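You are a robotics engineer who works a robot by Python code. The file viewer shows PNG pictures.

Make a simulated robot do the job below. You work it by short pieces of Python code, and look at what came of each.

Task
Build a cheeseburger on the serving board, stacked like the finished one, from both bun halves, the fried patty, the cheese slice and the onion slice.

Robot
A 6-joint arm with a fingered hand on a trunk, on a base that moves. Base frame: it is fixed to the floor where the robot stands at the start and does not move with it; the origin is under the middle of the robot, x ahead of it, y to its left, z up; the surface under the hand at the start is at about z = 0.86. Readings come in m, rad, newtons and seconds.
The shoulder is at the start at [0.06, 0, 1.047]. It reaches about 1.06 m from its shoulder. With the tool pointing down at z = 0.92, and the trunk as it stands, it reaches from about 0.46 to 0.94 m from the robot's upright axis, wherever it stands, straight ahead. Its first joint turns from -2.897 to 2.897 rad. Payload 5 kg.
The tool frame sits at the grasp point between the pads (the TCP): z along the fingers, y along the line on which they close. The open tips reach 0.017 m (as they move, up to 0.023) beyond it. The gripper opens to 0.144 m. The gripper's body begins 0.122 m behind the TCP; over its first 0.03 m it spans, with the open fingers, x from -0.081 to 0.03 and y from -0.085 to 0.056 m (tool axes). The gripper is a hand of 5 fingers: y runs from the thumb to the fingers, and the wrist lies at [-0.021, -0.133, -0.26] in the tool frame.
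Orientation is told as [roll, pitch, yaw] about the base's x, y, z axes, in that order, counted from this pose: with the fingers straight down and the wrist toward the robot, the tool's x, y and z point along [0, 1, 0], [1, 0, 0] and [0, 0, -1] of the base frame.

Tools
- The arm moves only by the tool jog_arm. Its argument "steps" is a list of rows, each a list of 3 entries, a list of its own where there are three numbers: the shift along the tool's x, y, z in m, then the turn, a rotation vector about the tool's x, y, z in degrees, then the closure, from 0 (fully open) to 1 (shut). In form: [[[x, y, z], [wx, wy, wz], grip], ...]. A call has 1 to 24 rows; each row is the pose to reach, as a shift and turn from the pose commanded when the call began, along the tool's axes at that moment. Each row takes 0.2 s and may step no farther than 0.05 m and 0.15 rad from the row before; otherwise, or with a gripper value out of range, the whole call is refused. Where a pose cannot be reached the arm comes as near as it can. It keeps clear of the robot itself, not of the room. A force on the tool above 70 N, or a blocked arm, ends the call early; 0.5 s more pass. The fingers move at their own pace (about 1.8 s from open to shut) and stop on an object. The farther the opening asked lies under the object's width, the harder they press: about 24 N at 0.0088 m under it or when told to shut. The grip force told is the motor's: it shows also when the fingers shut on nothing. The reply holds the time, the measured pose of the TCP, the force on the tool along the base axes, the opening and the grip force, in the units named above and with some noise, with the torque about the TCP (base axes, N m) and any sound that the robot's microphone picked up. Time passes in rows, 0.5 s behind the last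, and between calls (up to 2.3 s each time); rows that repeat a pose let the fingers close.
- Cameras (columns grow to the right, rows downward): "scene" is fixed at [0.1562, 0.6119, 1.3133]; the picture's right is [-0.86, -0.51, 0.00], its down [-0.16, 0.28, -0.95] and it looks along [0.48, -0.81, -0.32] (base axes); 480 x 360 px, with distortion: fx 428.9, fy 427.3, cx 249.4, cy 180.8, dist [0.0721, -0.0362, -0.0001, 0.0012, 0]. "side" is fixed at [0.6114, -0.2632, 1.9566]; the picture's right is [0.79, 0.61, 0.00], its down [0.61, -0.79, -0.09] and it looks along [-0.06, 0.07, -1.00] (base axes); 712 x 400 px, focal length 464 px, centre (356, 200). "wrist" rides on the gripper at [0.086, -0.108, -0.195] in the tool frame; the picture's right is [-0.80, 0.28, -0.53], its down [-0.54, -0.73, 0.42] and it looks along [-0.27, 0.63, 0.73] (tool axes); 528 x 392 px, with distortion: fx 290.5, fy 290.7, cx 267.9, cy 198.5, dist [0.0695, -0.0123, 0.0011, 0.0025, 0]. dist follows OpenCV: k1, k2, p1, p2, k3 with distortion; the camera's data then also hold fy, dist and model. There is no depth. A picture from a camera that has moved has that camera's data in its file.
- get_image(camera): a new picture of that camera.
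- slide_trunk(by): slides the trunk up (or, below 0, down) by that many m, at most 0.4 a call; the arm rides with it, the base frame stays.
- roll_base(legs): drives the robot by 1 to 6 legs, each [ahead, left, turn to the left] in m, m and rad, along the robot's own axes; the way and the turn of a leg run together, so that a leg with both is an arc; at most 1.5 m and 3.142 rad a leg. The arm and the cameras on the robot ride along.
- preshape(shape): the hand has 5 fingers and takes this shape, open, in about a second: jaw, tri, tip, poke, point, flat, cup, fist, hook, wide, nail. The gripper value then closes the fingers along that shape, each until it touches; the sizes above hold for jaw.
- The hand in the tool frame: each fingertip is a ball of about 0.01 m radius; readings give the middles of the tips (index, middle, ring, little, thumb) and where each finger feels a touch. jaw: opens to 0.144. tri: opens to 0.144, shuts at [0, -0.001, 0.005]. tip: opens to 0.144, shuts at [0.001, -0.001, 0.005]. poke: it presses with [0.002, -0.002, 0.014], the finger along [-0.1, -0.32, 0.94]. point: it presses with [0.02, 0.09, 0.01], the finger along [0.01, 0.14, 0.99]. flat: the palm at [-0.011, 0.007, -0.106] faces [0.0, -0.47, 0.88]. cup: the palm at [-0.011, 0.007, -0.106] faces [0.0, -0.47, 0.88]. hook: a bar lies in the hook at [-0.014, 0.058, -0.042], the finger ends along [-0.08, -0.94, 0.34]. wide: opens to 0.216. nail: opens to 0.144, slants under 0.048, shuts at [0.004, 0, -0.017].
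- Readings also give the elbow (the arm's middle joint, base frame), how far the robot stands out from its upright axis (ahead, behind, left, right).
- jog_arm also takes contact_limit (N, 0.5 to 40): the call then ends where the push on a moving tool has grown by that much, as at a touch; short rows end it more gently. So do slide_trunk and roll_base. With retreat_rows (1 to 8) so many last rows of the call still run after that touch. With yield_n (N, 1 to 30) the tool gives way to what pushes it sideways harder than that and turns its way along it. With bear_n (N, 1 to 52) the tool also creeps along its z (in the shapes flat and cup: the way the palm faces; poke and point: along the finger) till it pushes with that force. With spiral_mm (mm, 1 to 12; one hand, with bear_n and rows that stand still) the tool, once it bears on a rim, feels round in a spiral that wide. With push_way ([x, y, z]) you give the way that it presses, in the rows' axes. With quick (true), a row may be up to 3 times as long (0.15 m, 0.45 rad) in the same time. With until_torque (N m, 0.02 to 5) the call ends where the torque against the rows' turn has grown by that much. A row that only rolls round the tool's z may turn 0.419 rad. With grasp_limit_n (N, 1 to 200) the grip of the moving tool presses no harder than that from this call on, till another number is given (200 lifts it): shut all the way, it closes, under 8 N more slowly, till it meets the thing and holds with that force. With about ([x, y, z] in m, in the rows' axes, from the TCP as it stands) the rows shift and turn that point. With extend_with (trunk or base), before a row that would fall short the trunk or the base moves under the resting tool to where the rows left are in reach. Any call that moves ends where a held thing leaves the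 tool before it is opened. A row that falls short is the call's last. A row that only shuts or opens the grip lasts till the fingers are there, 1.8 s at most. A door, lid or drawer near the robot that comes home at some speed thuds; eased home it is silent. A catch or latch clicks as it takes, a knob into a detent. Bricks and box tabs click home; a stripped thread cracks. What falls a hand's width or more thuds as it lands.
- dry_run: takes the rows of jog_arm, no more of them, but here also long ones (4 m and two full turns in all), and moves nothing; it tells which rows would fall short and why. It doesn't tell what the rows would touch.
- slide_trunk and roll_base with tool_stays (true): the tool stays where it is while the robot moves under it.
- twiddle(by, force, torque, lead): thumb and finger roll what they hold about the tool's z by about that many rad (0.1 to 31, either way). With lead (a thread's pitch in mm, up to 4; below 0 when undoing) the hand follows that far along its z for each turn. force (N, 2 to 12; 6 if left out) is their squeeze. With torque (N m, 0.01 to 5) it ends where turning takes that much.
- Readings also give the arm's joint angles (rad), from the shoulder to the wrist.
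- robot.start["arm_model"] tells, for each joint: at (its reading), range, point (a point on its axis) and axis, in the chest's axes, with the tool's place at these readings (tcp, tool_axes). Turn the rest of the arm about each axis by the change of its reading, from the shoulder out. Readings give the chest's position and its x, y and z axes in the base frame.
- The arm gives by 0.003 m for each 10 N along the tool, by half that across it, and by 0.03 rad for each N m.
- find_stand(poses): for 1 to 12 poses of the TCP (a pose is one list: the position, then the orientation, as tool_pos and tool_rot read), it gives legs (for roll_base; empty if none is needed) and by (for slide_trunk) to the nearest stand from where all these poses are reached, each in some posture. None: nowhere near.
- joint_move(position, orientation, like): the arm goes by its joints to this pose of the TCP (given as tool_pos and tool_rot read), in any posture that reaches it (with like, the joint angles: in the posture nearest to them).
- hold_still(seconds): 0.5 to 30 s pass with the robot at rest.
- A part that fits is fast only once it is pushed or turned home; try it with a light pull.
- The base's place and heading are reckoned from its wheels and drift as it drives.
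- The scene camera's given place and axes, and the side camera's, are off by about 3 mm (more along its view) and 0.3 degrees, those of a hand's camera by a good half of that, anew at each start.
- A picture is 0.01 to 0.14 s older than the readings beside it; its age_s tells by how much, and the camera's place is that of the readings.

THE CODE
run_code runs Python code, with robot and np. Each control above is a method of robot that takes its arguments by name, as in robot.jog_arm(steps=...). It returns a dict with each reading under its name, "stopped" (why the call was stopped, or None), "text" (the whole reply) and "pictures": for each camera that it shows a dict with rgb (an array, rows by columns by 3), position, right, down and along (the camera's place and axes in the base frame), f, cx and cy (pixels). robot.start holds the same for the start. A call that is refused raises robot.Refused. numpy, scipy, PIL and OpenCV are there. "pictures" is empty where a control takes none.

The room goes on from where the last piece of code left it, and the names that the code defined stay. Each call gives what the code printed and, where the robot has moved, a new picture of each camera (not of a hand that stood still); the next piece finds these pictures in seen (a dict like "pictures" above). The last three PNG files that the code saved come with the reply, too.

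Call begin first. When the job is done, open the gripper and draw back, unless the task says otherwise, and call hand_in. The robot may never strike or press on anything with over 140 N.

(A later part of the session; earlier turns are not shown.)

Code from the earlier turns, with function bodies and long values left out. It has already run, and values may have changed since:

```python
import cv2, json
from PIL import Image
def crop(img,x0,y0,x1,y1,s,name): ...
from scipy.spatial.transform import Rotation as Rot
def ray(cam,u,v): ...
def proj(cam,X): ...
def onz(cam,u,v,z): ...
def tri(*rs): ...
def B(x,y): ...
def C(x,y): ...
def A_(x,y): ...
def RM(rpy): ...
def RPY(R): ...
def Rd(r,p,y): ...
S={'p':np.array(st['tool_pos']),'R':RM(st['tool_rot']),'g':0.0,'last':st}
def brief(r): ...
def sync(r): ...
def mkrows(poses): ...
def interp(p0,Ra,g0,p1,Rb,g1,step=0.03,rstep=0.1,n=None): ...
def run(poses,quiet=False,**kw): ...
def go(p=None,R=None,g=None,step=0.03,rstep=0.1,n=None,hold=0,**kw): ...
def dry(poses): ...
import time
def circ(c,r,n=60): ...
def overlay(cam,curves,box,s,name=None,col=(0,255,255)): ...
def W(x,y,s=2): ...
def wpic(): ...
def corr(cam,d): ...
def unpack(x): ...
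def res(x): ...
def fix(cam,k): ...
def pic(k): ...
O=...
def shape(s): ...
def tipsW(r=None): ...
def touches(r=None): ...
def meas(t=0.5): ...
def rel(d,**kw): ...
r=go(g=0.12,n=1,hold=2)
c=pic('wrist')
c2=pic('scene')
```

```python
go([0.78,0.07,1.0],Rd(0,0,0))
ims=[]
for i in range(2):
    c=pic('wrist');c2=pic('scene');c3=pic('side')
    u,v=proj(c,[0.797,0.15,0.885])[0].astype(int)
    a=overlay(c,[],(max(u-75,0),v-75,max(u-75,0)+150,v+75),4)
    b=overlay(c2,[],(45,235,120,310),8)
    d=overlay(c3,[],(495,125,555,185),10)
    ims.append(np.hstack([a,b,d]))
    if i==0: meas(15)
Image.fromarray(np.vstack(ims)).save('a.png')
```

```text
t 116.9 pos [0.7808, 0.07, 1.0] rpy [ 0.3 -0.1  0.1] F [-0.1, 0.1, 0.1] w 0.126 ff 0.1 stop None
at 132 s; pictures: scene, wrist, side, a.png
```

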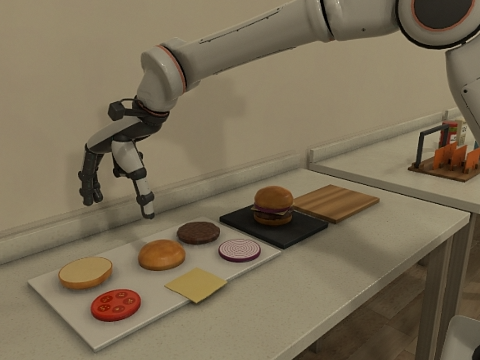

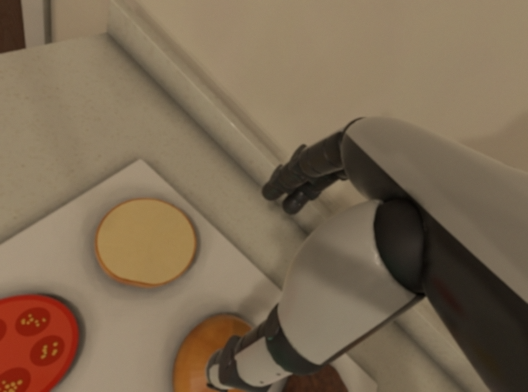

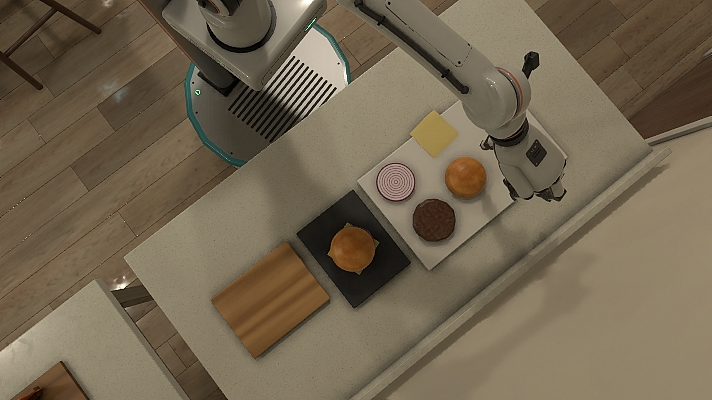

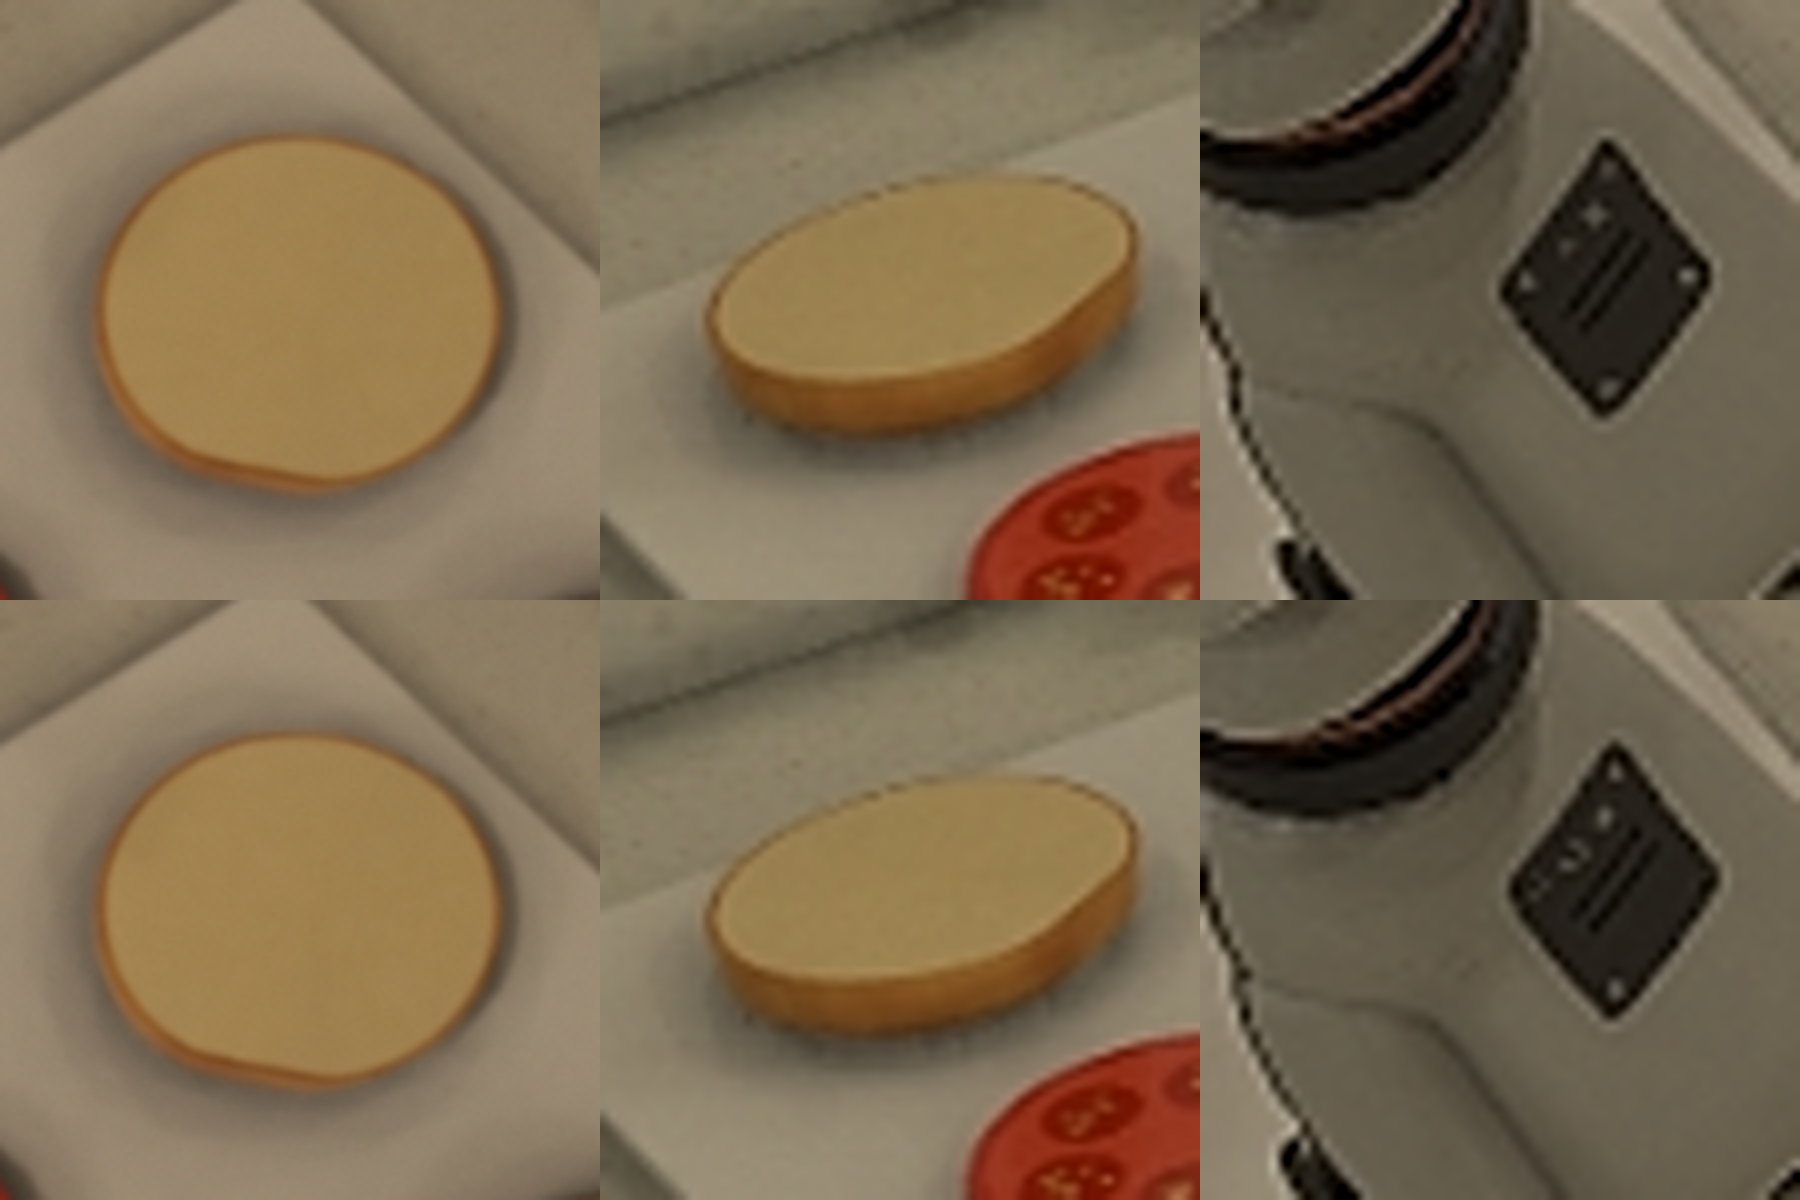

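```python
c=pic('wrist');c2=pic('scene')
O['bottom']=([0.7965,0.1485,0.889],0.0475)
overlay(c,[circ(*O['bottom'])],(70,170,220,320),6,'a.png')
overlay(c2,[circ(*O['bottom'])],(40,230,140,310),10,'b.png')
for yaw in (45,55,-20):
    print(yaw);dry([([0.7965,0.1485,0.95],Rd(0,0,yaw)),([0.7965,0.1485,0.885],Rd(0,0,yaw))])
```

```text
45
every row is in reach
fingertips at the last pose, as now bent (base frame): [[0.84, 0.208, 0.88], [0.857, 0.192, 0.88], [0.814, 0.116, 0.964], [0.825, 0.104, 0.973], [0.744, 0.095, 0.882]]
55
every row is in reach
fingertips at the last pose, as now bent (base frame): [[0.829, 0.215, 0.88], [0.849, 0.202, 0.88], [0.82, 0.12, 0.964], [0.832, 0.11, 0.973], [0.754, 0.086, 0.882]]
-20
every row is in reach
fingertips at the last pose, as now bent (base frame): [[0.869, 0.134, 0.88], [0.862, 0.111, 0.88], [0.775, 0.118, 0.964], [0.769, 0.104, 0.973], [0.726, 0.174, 0.882]]
at 132 s; pictures: scene, wrist, side, a.png, b.png
```

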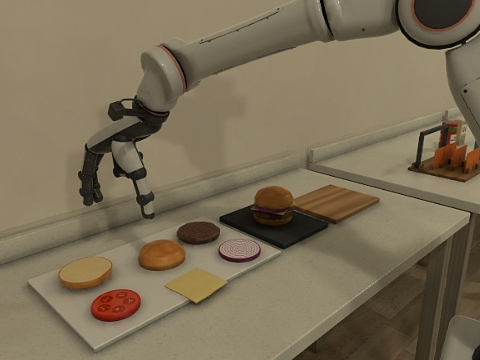

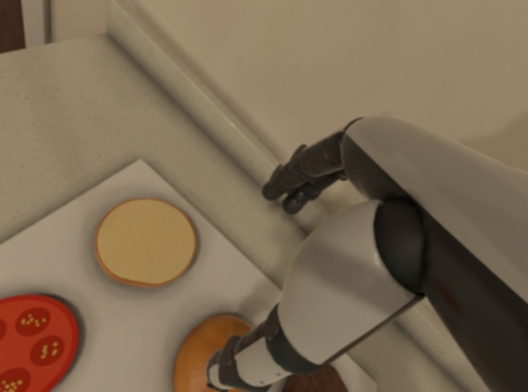

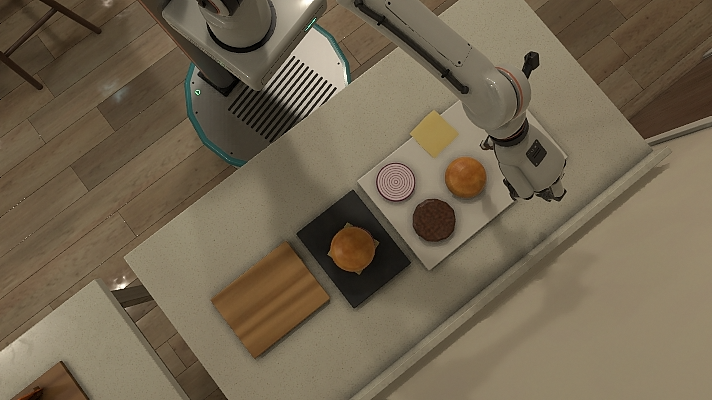

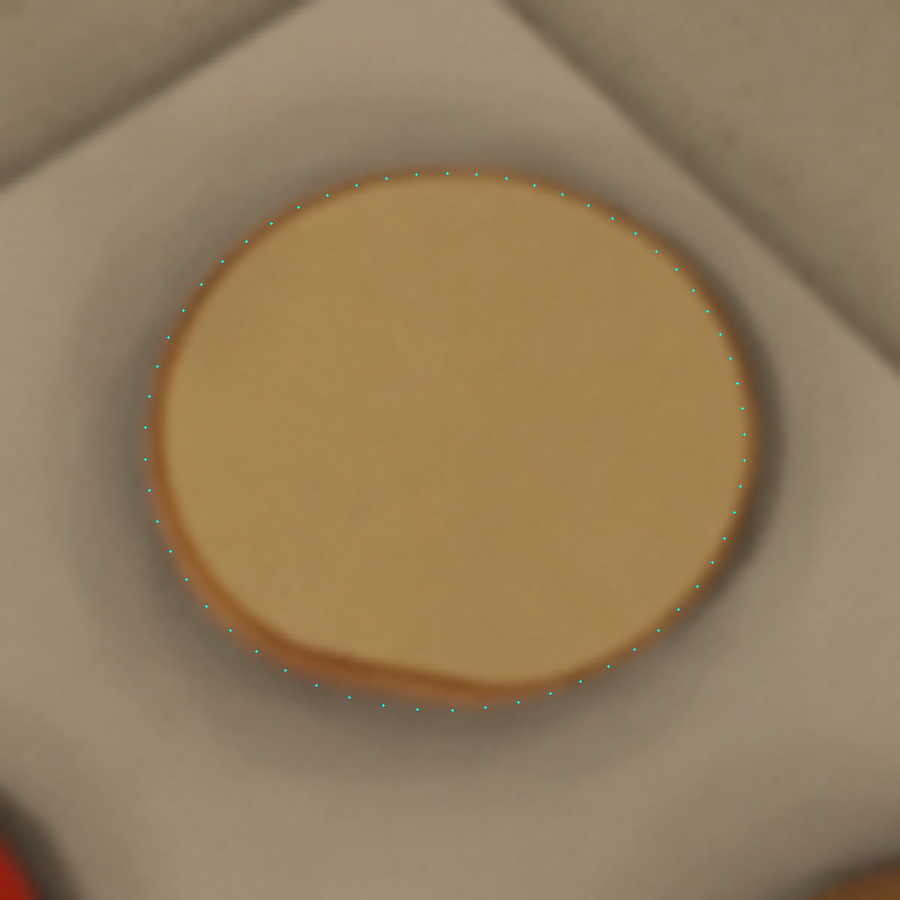

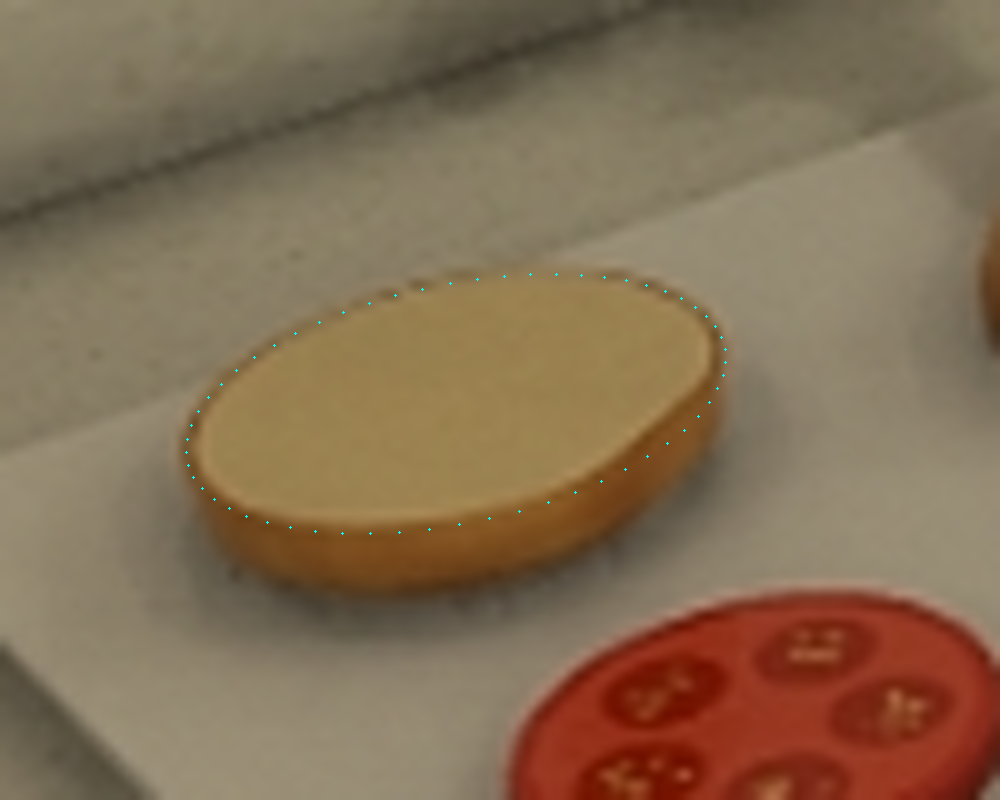

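```python
def syncavg(n=3):
    rs=[meas() for _ in range(n)]
    S['p']=np.mean([r['tool_pos'] for r in rs],0);S['R']=RM(np.mean([r['tool_rot'] for r in rs],0));return S['p']
def exact(p,R=None,**kw):
    R=S['R'] if R is None else R
    go(p,R,quiet=True,**kw);syncavg();go(p,R,quiet=True,n=2);brief(S['last'])
def stat(r=None):
    r=r or S['last']
    print('w',r['gripper_width'],'ff',r['finger_force'],touches(r),np.round(np.array(r['fingertips'])[[0,1,4]]*1000,1).tolist())
go([0.797,0.148,0.98],Rd(0,0,45),g=0.15)
exact([0.797,0.148,0.915],Rd(0,0,45))
r=go([0.797,0.148,0.8885],step=0.003,contact_limit=2.5)
r=meas();print(r['tool_pos']);stat()
LOG=[]
for g in [0.24,0.28,0.31,0.34]:
    r=go(g=g,n=1,hold=3,grasp_limit_n=2,quiet=True);print(g,end=' ');stat()
    LOG.append((pic('scene'),pic('wrist')))
Image.fromarray(np.vstack([np.hstack([overlay(a,[],(30,220,140,310),4) for a,b in LOG]),np.hstack([overlay(b,[],(160,170,380,390),2) for a,b in LOG])])).save('a.png')
```

```text
t 133.9 pos [0.7969, 0.148, 0.9795] rpy [-0.1  0.1 45.4] F [0.6, 0.1, 1.2] w 0.1222 ff 0.2 stop None
t 136.8 pos [0.7962, 0.15, 0.9153] rpy [-0.3  0.1 45.1] F [-0.9, 0.8, 0.1] w 0.1222 ff 0.0 stop None
t 139.1 pos [0.7947, 0.1487, 0.8884] rpy [-0.3  0.1 45.1] F [0.8, -0.6, 0.0] w 0.1222 ff 0.2 stop None
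[0.7948, 0.1486, 0.8885]
w 0.1222 ff 0.0 ['mean force: [-0.59, -0.17, 0.0]'] [[12.1, 70.7, 6.0], [-12.2, 71.8, 6.6], [0.0, -72.1, 3.8]]
0.24 w 0.1087 ff 0.1 ['mean force: [-0.08, 0.03, 0.09]'] [[12.9, 65.5, 6.4], [-12.6, 65.1, 5.9], [-0.4, -66.1, 4.7]]
0.28 w 0.1035 ff 0.1 ['mean force: [-0.21, -0.09, -0.06]'] [[12.0, 62.1, 5.9], [-12.4, 62.6, 6.3], [0.0, -62.4, 3.9]]
0.31 w 0.0994 ff 0.2 ['mean force: [0.0, -0.05, 0.1]'] [[11.7, 60.3, 5.9], [-12.5, 60.2, 6.5], [-0.4, -60.8, 4.2]]
0.34 w 0.0943 ff 0.1 ['mean force: [-0.04, 0.33, -0.06]'] [[11.5, 56.8, 6.0], [-13.5, 58.5, 6.1], [0.2, -58.3, 3.5]]
at 145 s; pictures: scene, wrist, side, a.png
```

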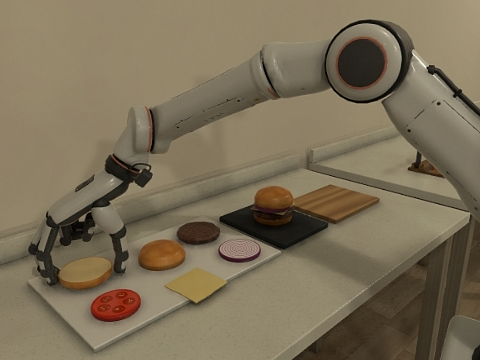

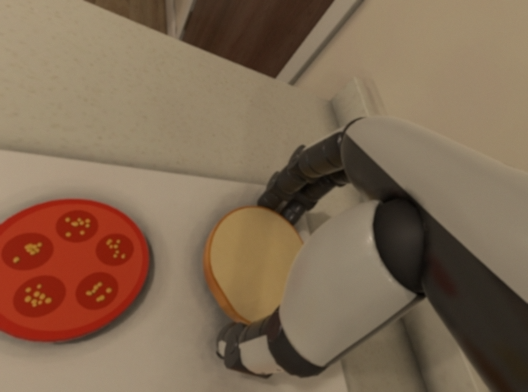

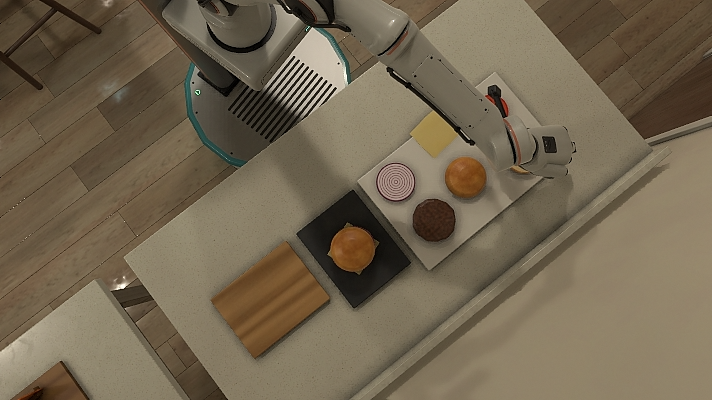

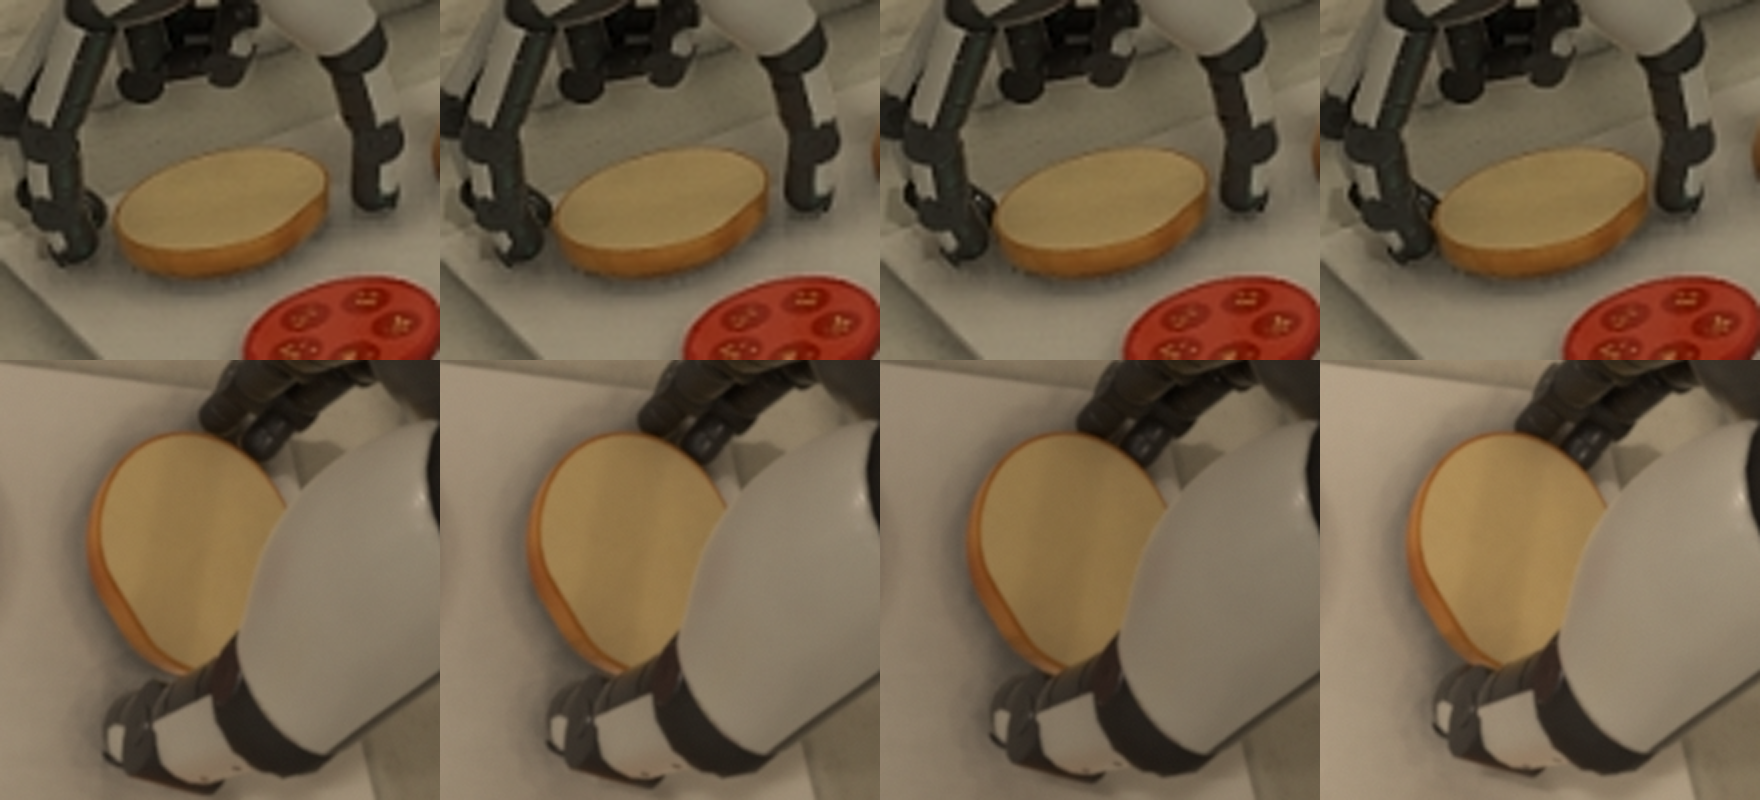

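```python
LOG=[]
for g in [0.365,0.39,0.415]:
    r=go(g=g,n=1,hold=3,grasp_limit_n=2,quiet=True);print(g,end=' ');stat()
    LOG.append((pic('scene'),pic('wrist')))
    if r['finger_force']>1.0: break
Image.fromarray(np.vstack([np.hstack([overlay(a,[],(30,220,140,310),4) for a,b in LOG]),np.hstack([overlay(b,[],(160,170,380,390),2) for a,b in LOG])])).save('a.png')
r=meas(1);stat()
```

```text
0.365 w 0.091 ff 0.0 ['mean force: [0.06, -0.02, -0.33]'] [[11.4, 55.8, 6.0], [-13.1, 56.3, 7.0], [0.1, -56.9, 4.3]]
0.39 w 0.0854 ff 0.6 ['mean force: [-0.14, 0.16, 0.19]'] [[12.2, 53.0, 6.0], [-12.7, 54.2, 6.1], [-0.2, -53.5, 3.7]]
0.415 w 0.0829 ff 0.8 ['mean force: [0.06, -0.09, 0.11]'] [[12.7, 51.6, 5.8], [-12.9, 52.4, 4.7], [-0.4, -52.1, 4.5]]
w 0.0829 ff 0.4 ['mean force: [-0.02, -0.18, 0.28]'] [[12.7, 51.6, 5.8], [-12.9, 52.4, 4.7], [-0.4, -52.1, 4.5]]
at 149 s; pictures: scene, wrist, side, a.png
```

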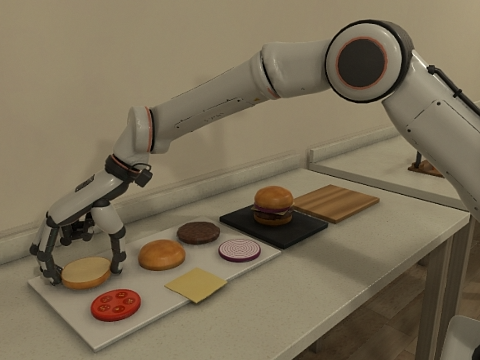

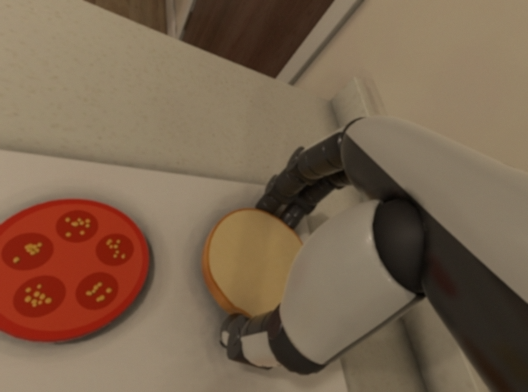

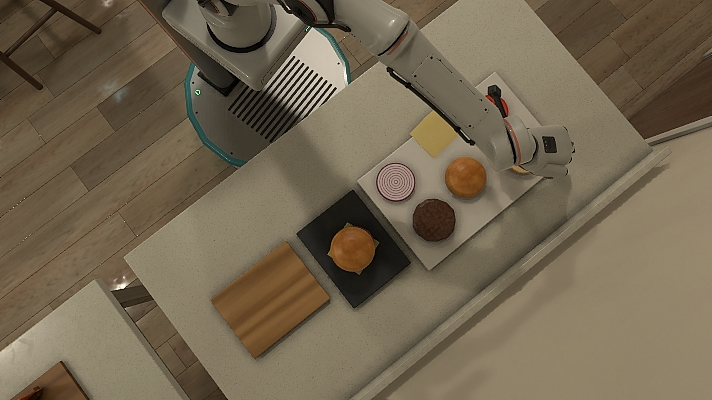

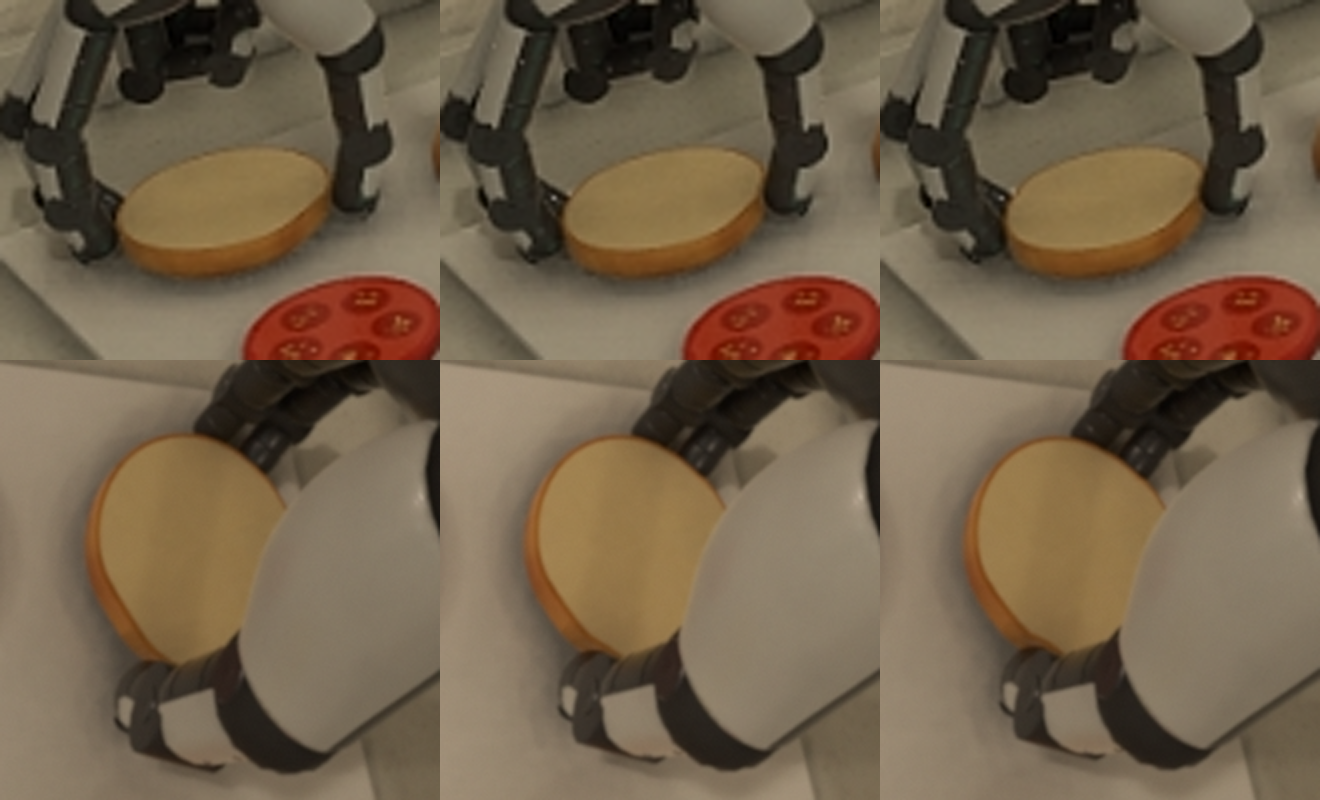

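```python
def show(boxs=None,name='a.png'):
    a=pic('scene');b=pic('wrist')
    u,v=proj(a,S['p'])[0].astype(int)
    u=int(np.clip(u,60,420));v=int(np.clip(v,50,310))
    im=np.hstack([overlay(a,[],(u-60,v-50,u+60,v+50),7),cv2.resize(overlay(b,[],(140,150,400,392),3),(752,700))])
    Image.fromarray(im).save(name);return a,b
r=rel([0,0,0.015],step=0.002);stat()
r=meas(2);stat()
show();
```

```text
!! stopped/err stopped in row 8: the held thing left the tool; the commanded pose is now the measured one 0.0006
t 151.4 pos [0.7969, 0.1484, 0.9039] rpy [-0.3  0.1 45.1] F [-0.1, 0.3, -0.3] w 0.0832 ff 0.1 stop stopped in row 8: the held thing left the tool; the commanded pose is now the measured one
w 0.0832 ff 0.1 [] [[13.4, 51.9, 5.5], [-12.8, 52.0, 6.4], [-0.9, -52.2, 4.2]]
w 0.0832 ff 0.2 ['mean force: [-0.05, -0.12, 0.11]'] [[13.4, 51.9, 5.5], [-12.8, 52.0, 6.4], [-0.9, -52.2, 4.2]]
at 153 s; pictures: scene, wrist, side, a.png
```

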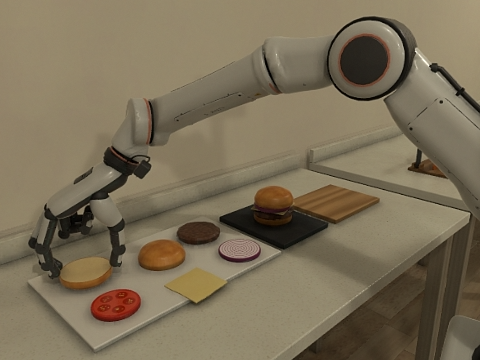

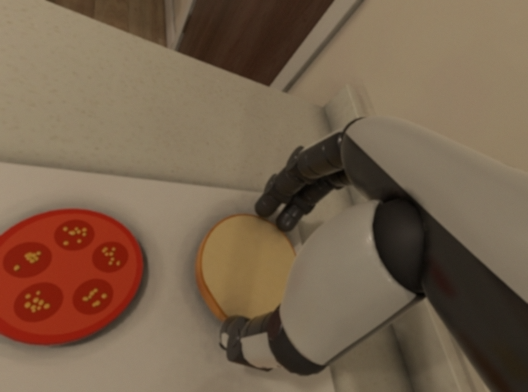

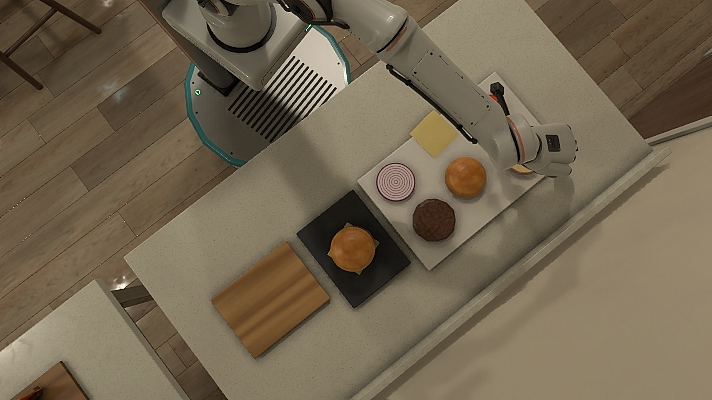

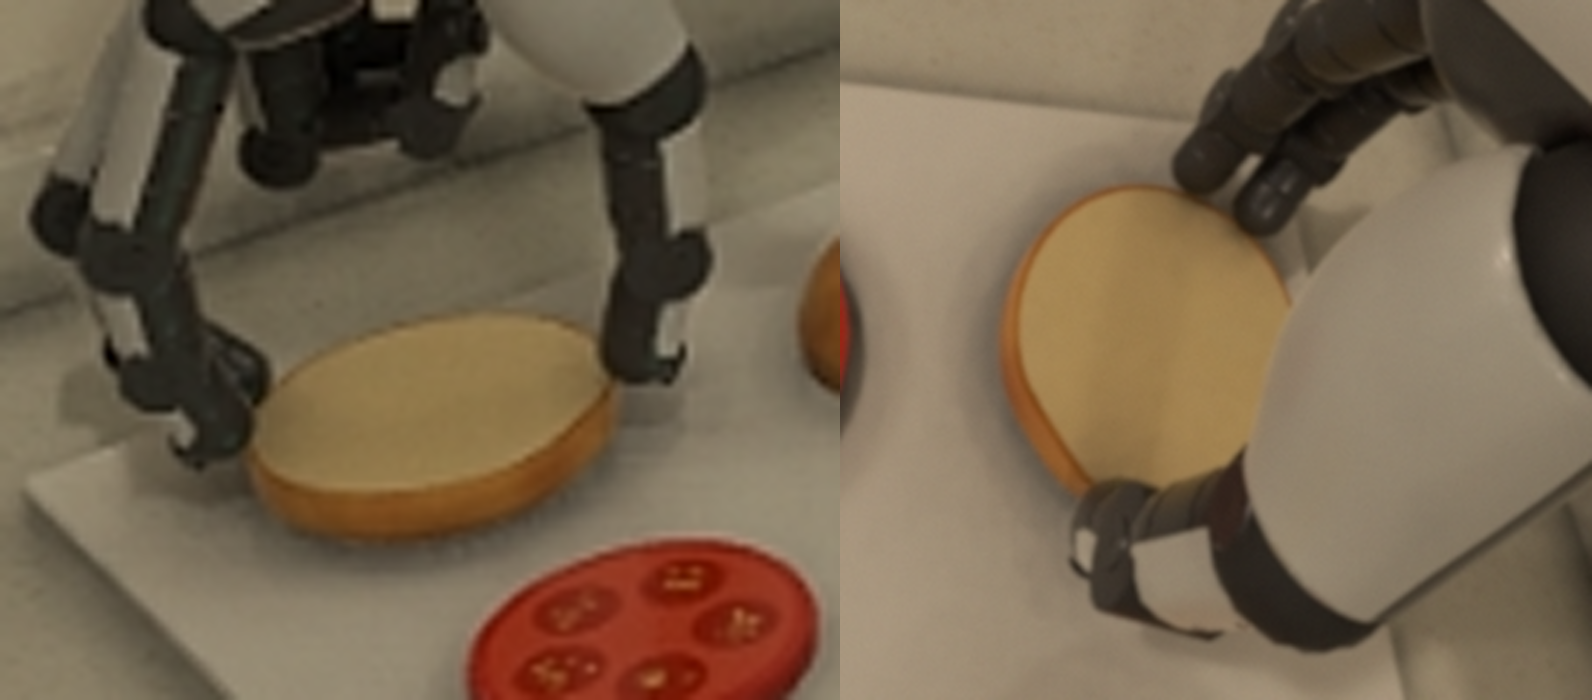

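```python
def Rt(R,x=0,y=0,z=0): return R@Rot.from_rotvec([x,y,z],degrees=True).as_matrix()
go(g=0.2,n=1,hold=2)
c=pic('wrist');overlay(c,[circ([0.7955,0.1465,0.889],0.0475)],(140,150,400,392),4,'b.png')
go([0.7955,0.1465,0.895],Rt(Rd(0,0,45),x=-1.2),step=0.005)
r=go([0.7955,0.1465,0.880],step=0.001,contact_limit=2)
r=meas();print(r['tool_pos']);stat();print(tipsW()[[0,1,4]])
```

```text
t 154.6 pos [0.7969, 0.1483, 0.9038] rpy [-0.3  0.1 45.1] F [-0.6, -0.4, 0.4] w 0.1152 ff 0.2 stop None
t 155.5 pos [0.7956, 0.1473, 0.8957] rpy [-0.1 -0.7 45.1] F [0.4, 0.3, -0.3] w 0.1152 ff 0.1 stop None
!! stopped/err stopped in row 12: the force on the tool changed by as much as was asked; the commanded pose now lies on the row's line, as far along as the tool got 0.0062
t 158.3 pos [0.7954, 0.1467, 0.8862] rpy [-0.1 -0.7 45.1] F [0.8, 0.1, 1.0] w 0.1142 ff 0.0 stop stopped in row 12: the force on the tool changed by as much as was asked; the commanded pose now lies on the row's line, as far along as the tool got
[0.7954, 0.1468, 0.8863]
w 0.1144 ff 0.1 ['mean force: [-0.33, -0.01, 0.55]', 'touch: [-, [-0.0185, 0.0692, 0.0176], -, -, -]'] [[13.4, 66.3, 5.4], [-13.1, 68.3, 6.8], [0.2, -68.9, 4.6]]
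[[0.8328 0.2033 0.8817]
 [0.853  0.186  0.8803]
 [0.7467 0.0982 0.8809]]
at 159 s; pictures: scene, wrist, side, b.png
```

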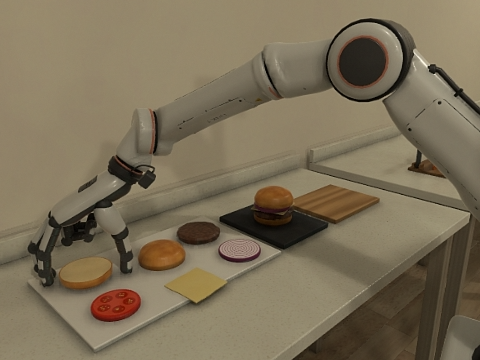

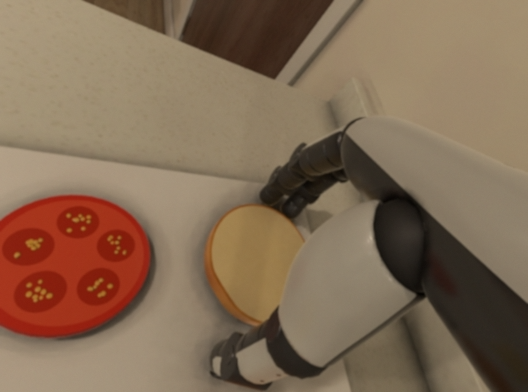

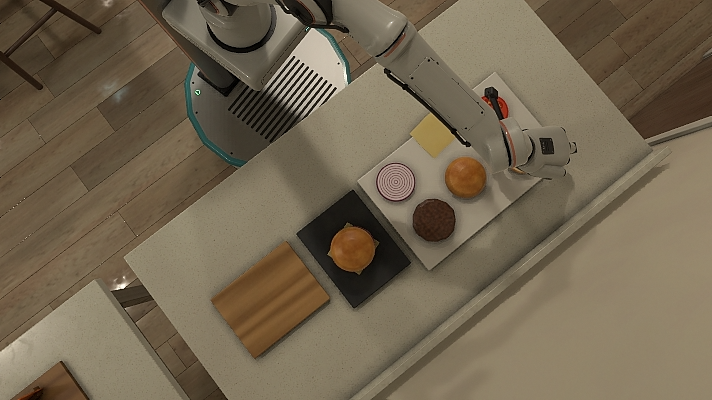

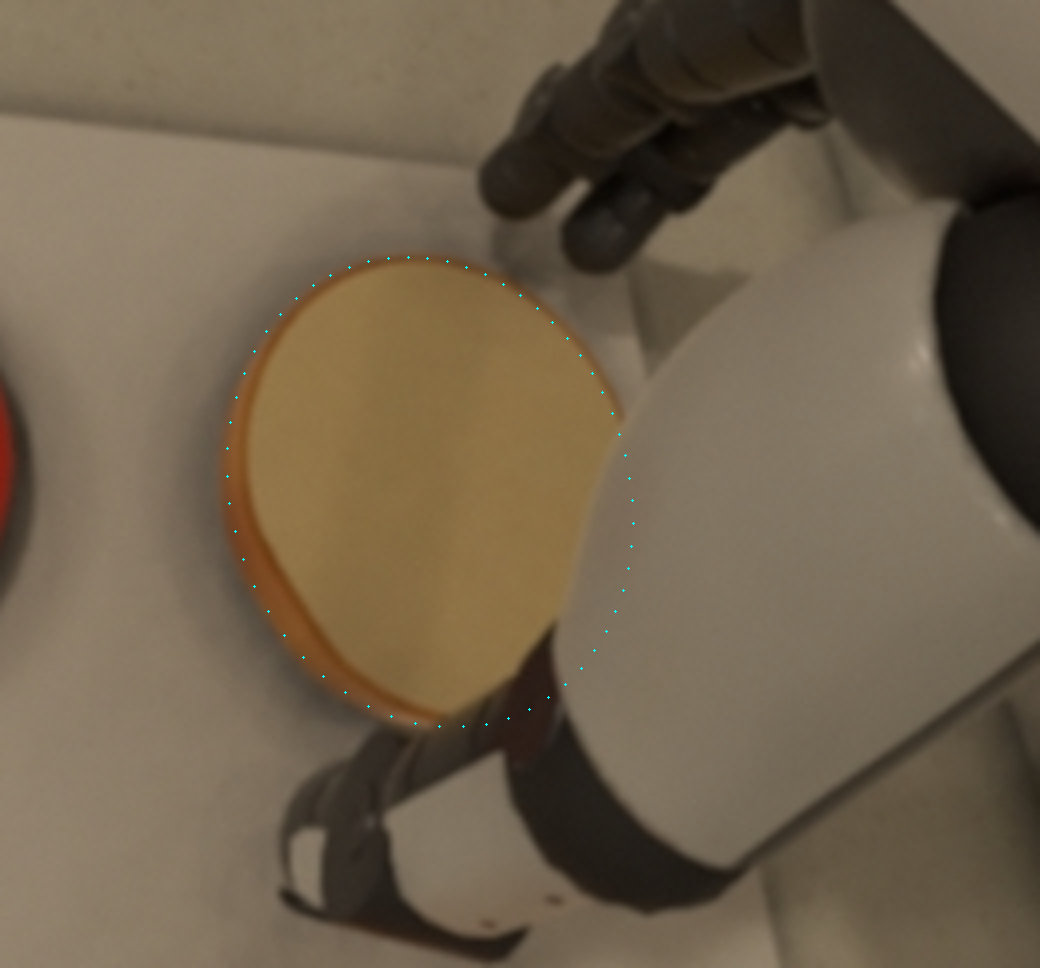

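```python
LOG=[]
def snap(): LOG.append((pic('scene'),pic('wrist')))
def sheet(box1=(30,220,140,310),box2=(160,170,380,390),name='a.png'):
    s1=440/(box1[2]-box1[0]);s2=440/(box2[2]-box2[0])
    Image.fromarray(np.vstack([np.hstack([overlay(a,[],box1,s1) for a,b in LOG]),np.hstack([overlay(b,[],box2,s2) for a,b in LOG])])).save(name)
rel([0,0,0.0005],quiet=True)
for g in [0.32,0.38,0.41,0.44]:
    r=go(g=g,n=1,hold=3,grasp_limit_n=2,quiet=True);print(g,end=' ');stat()
snap()
r=rel([0,0,0.004],n=2);stat();snap()
r=meas(2);stat();snap()
sheet()
```

```text
0.32 w 0.0977 ff 0.1 ['mean force: [0.06, 0.33, -0.09]'] [[13.0, 59.3, 6.1], [-13.0, 58.9, 6.4], [0.2, -59.7, 4.1]]
0.38 w 0.0894 ff 0.0 ['mean force: [0.01, -0.11, 0.21]', 'touch: [-, -, -, -, [0.0058, -0.0626, 0.0174]]'] [[11.5, 55.1, 6.0], [-12.7, 55.0, 6.0], [-0.7, -55.6, 4.0]]
0.41 w 0.0823 ff 0.6 ['mean force: [0.21, -0.23, 0.5]', 'touch: [-, -, -, -, [0.0066, -0.058, 0.0181]]'] [[12.1, 52.0, 6.4], [-12.0, 52.2, 5.5], [0.2, -52.5, 5.1]]
0.44 w 0.0794 ff 0.7 ['mean force: [0.08, -0.41, 0.57]', 'touch: [-, -, -, -, [0.006, -0.0562, 0.0169]]'] [[11.6, 49.9, 6.5], [-11.3, 49.7, 5.8], [0.8, -51.2, 4.0]]
t 165.3 pos [0.7952, 0.1475, 0.8911] rpy [-0.1 -0.7 45.1] F [0.4, 0.3, -1.0] w 0.0791 ff 0.4 stop None
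w 0.0791 ff 0.4 [] [[11.6, 49.9, 6.5], [-11.3, 49.7, 5.8], [0.8, -51.2, 4.0]]
w 0.0791 ff 0.2 ['mean force: [-0.13, -0.09, 0.02]'] [[11.6, 49.9, 6.5], [-11.3, 49.7, 5.8], [0.8, -51.2, 4.0]]
at 167 s; pictures: scene, wrist, side, a.png
```

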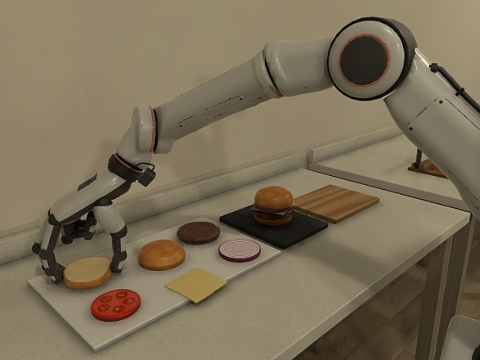

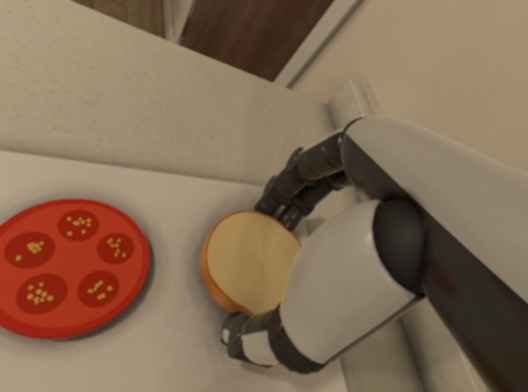

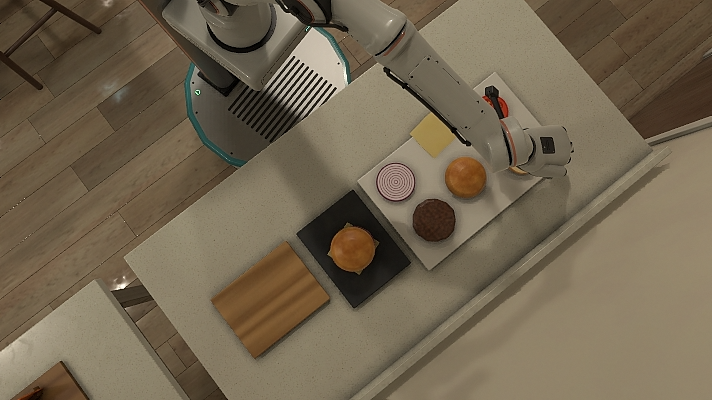

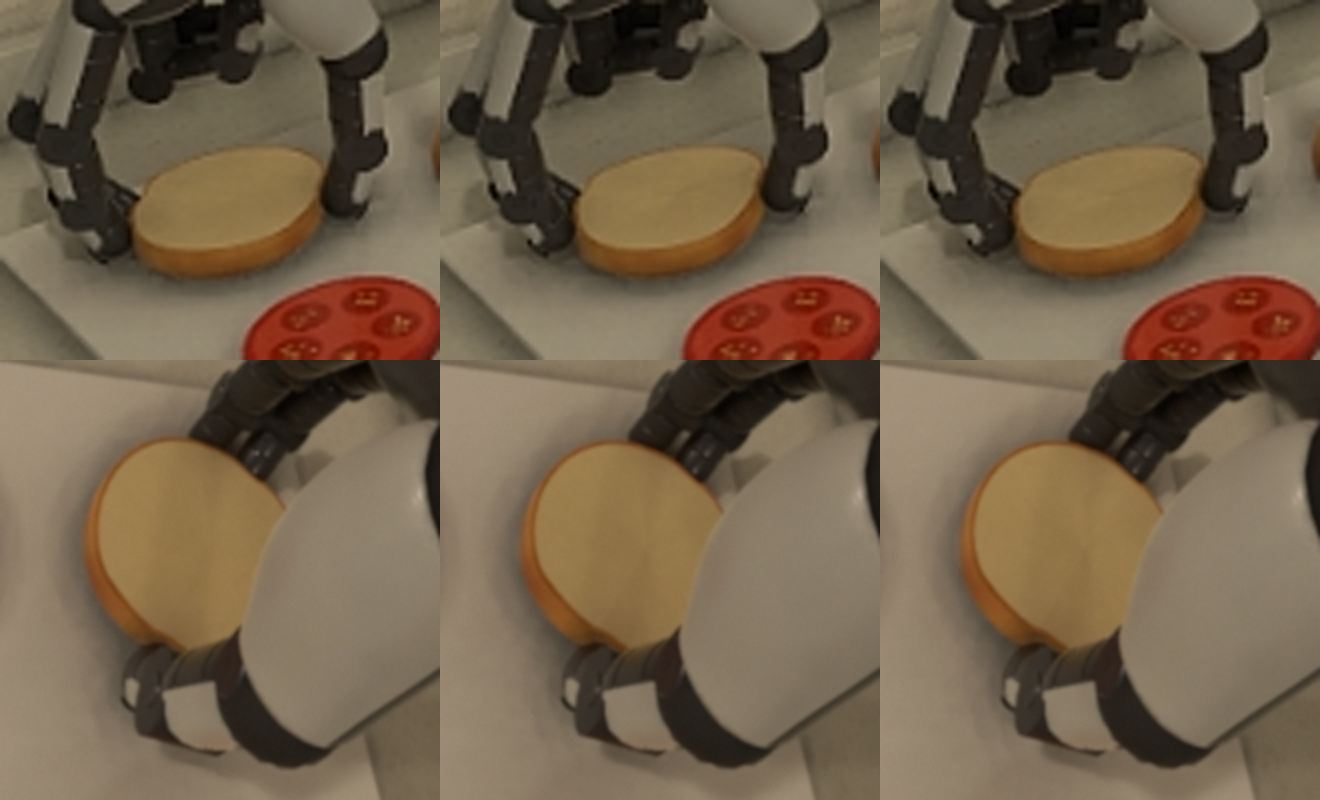

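```python
def avg(n=10,t=0.5):
    rs=[meas(t) for _ in range(n)]
    ff=np.array([r['finger_force'] for r in rs]);F=np.array([r['mean force'] for r in rs])
    print('ff',ff.mean().round(2),ff,'F',F.mean(0).round(2),'+-',(F.std(0)/np.sqrt(n)).round(2),'w',rs[-1]['gripper_width'])
    return F.mean(0)
print(S['last'].keys())
t0=time.time();avg(12,1);print(time.time()-t0)
go(g=0.2,n=1,hold=2,quiet=True)
avg(12,1)
c=pic('wrist');overlay(c,[circ([0.7955,0.1465,0.889],0.0475)],(140,150,400,392),4,'b.png')
```

```text
dict_keys(['stopped', 'text', 'time_s', 'tool_pos', 'tool_rot', 'contact_force', 'mean force', 'torque', 'gripper_width', 'finger_force', 'shape', 'fingertips', 'joint angles', 'elbow', 'trunk travel left (down, up)', 'robot x, y, heading', 'stands out', 'chest position', 'chest axes', 'pictures'])
ff 0.47 [0.8 0.1 0.4 0.5 1.  0.6 0.7 0.4 0.2 0.5 0.1 0.3] F [0.05 0.07 0.08] +- [0.04 0.06 0.05] w 0.0791
27.972481727600098
ff 0.06 [0.1 0.1 0.  0.  0.1 0.  0.  0.1 0.1 0.1 0.1 0. ] F [0.02 0.07 0.08] +- [0.05 0.05 0.04] w 0.1146
at 193 s; pictures: scene, wrist, side, b.png
```

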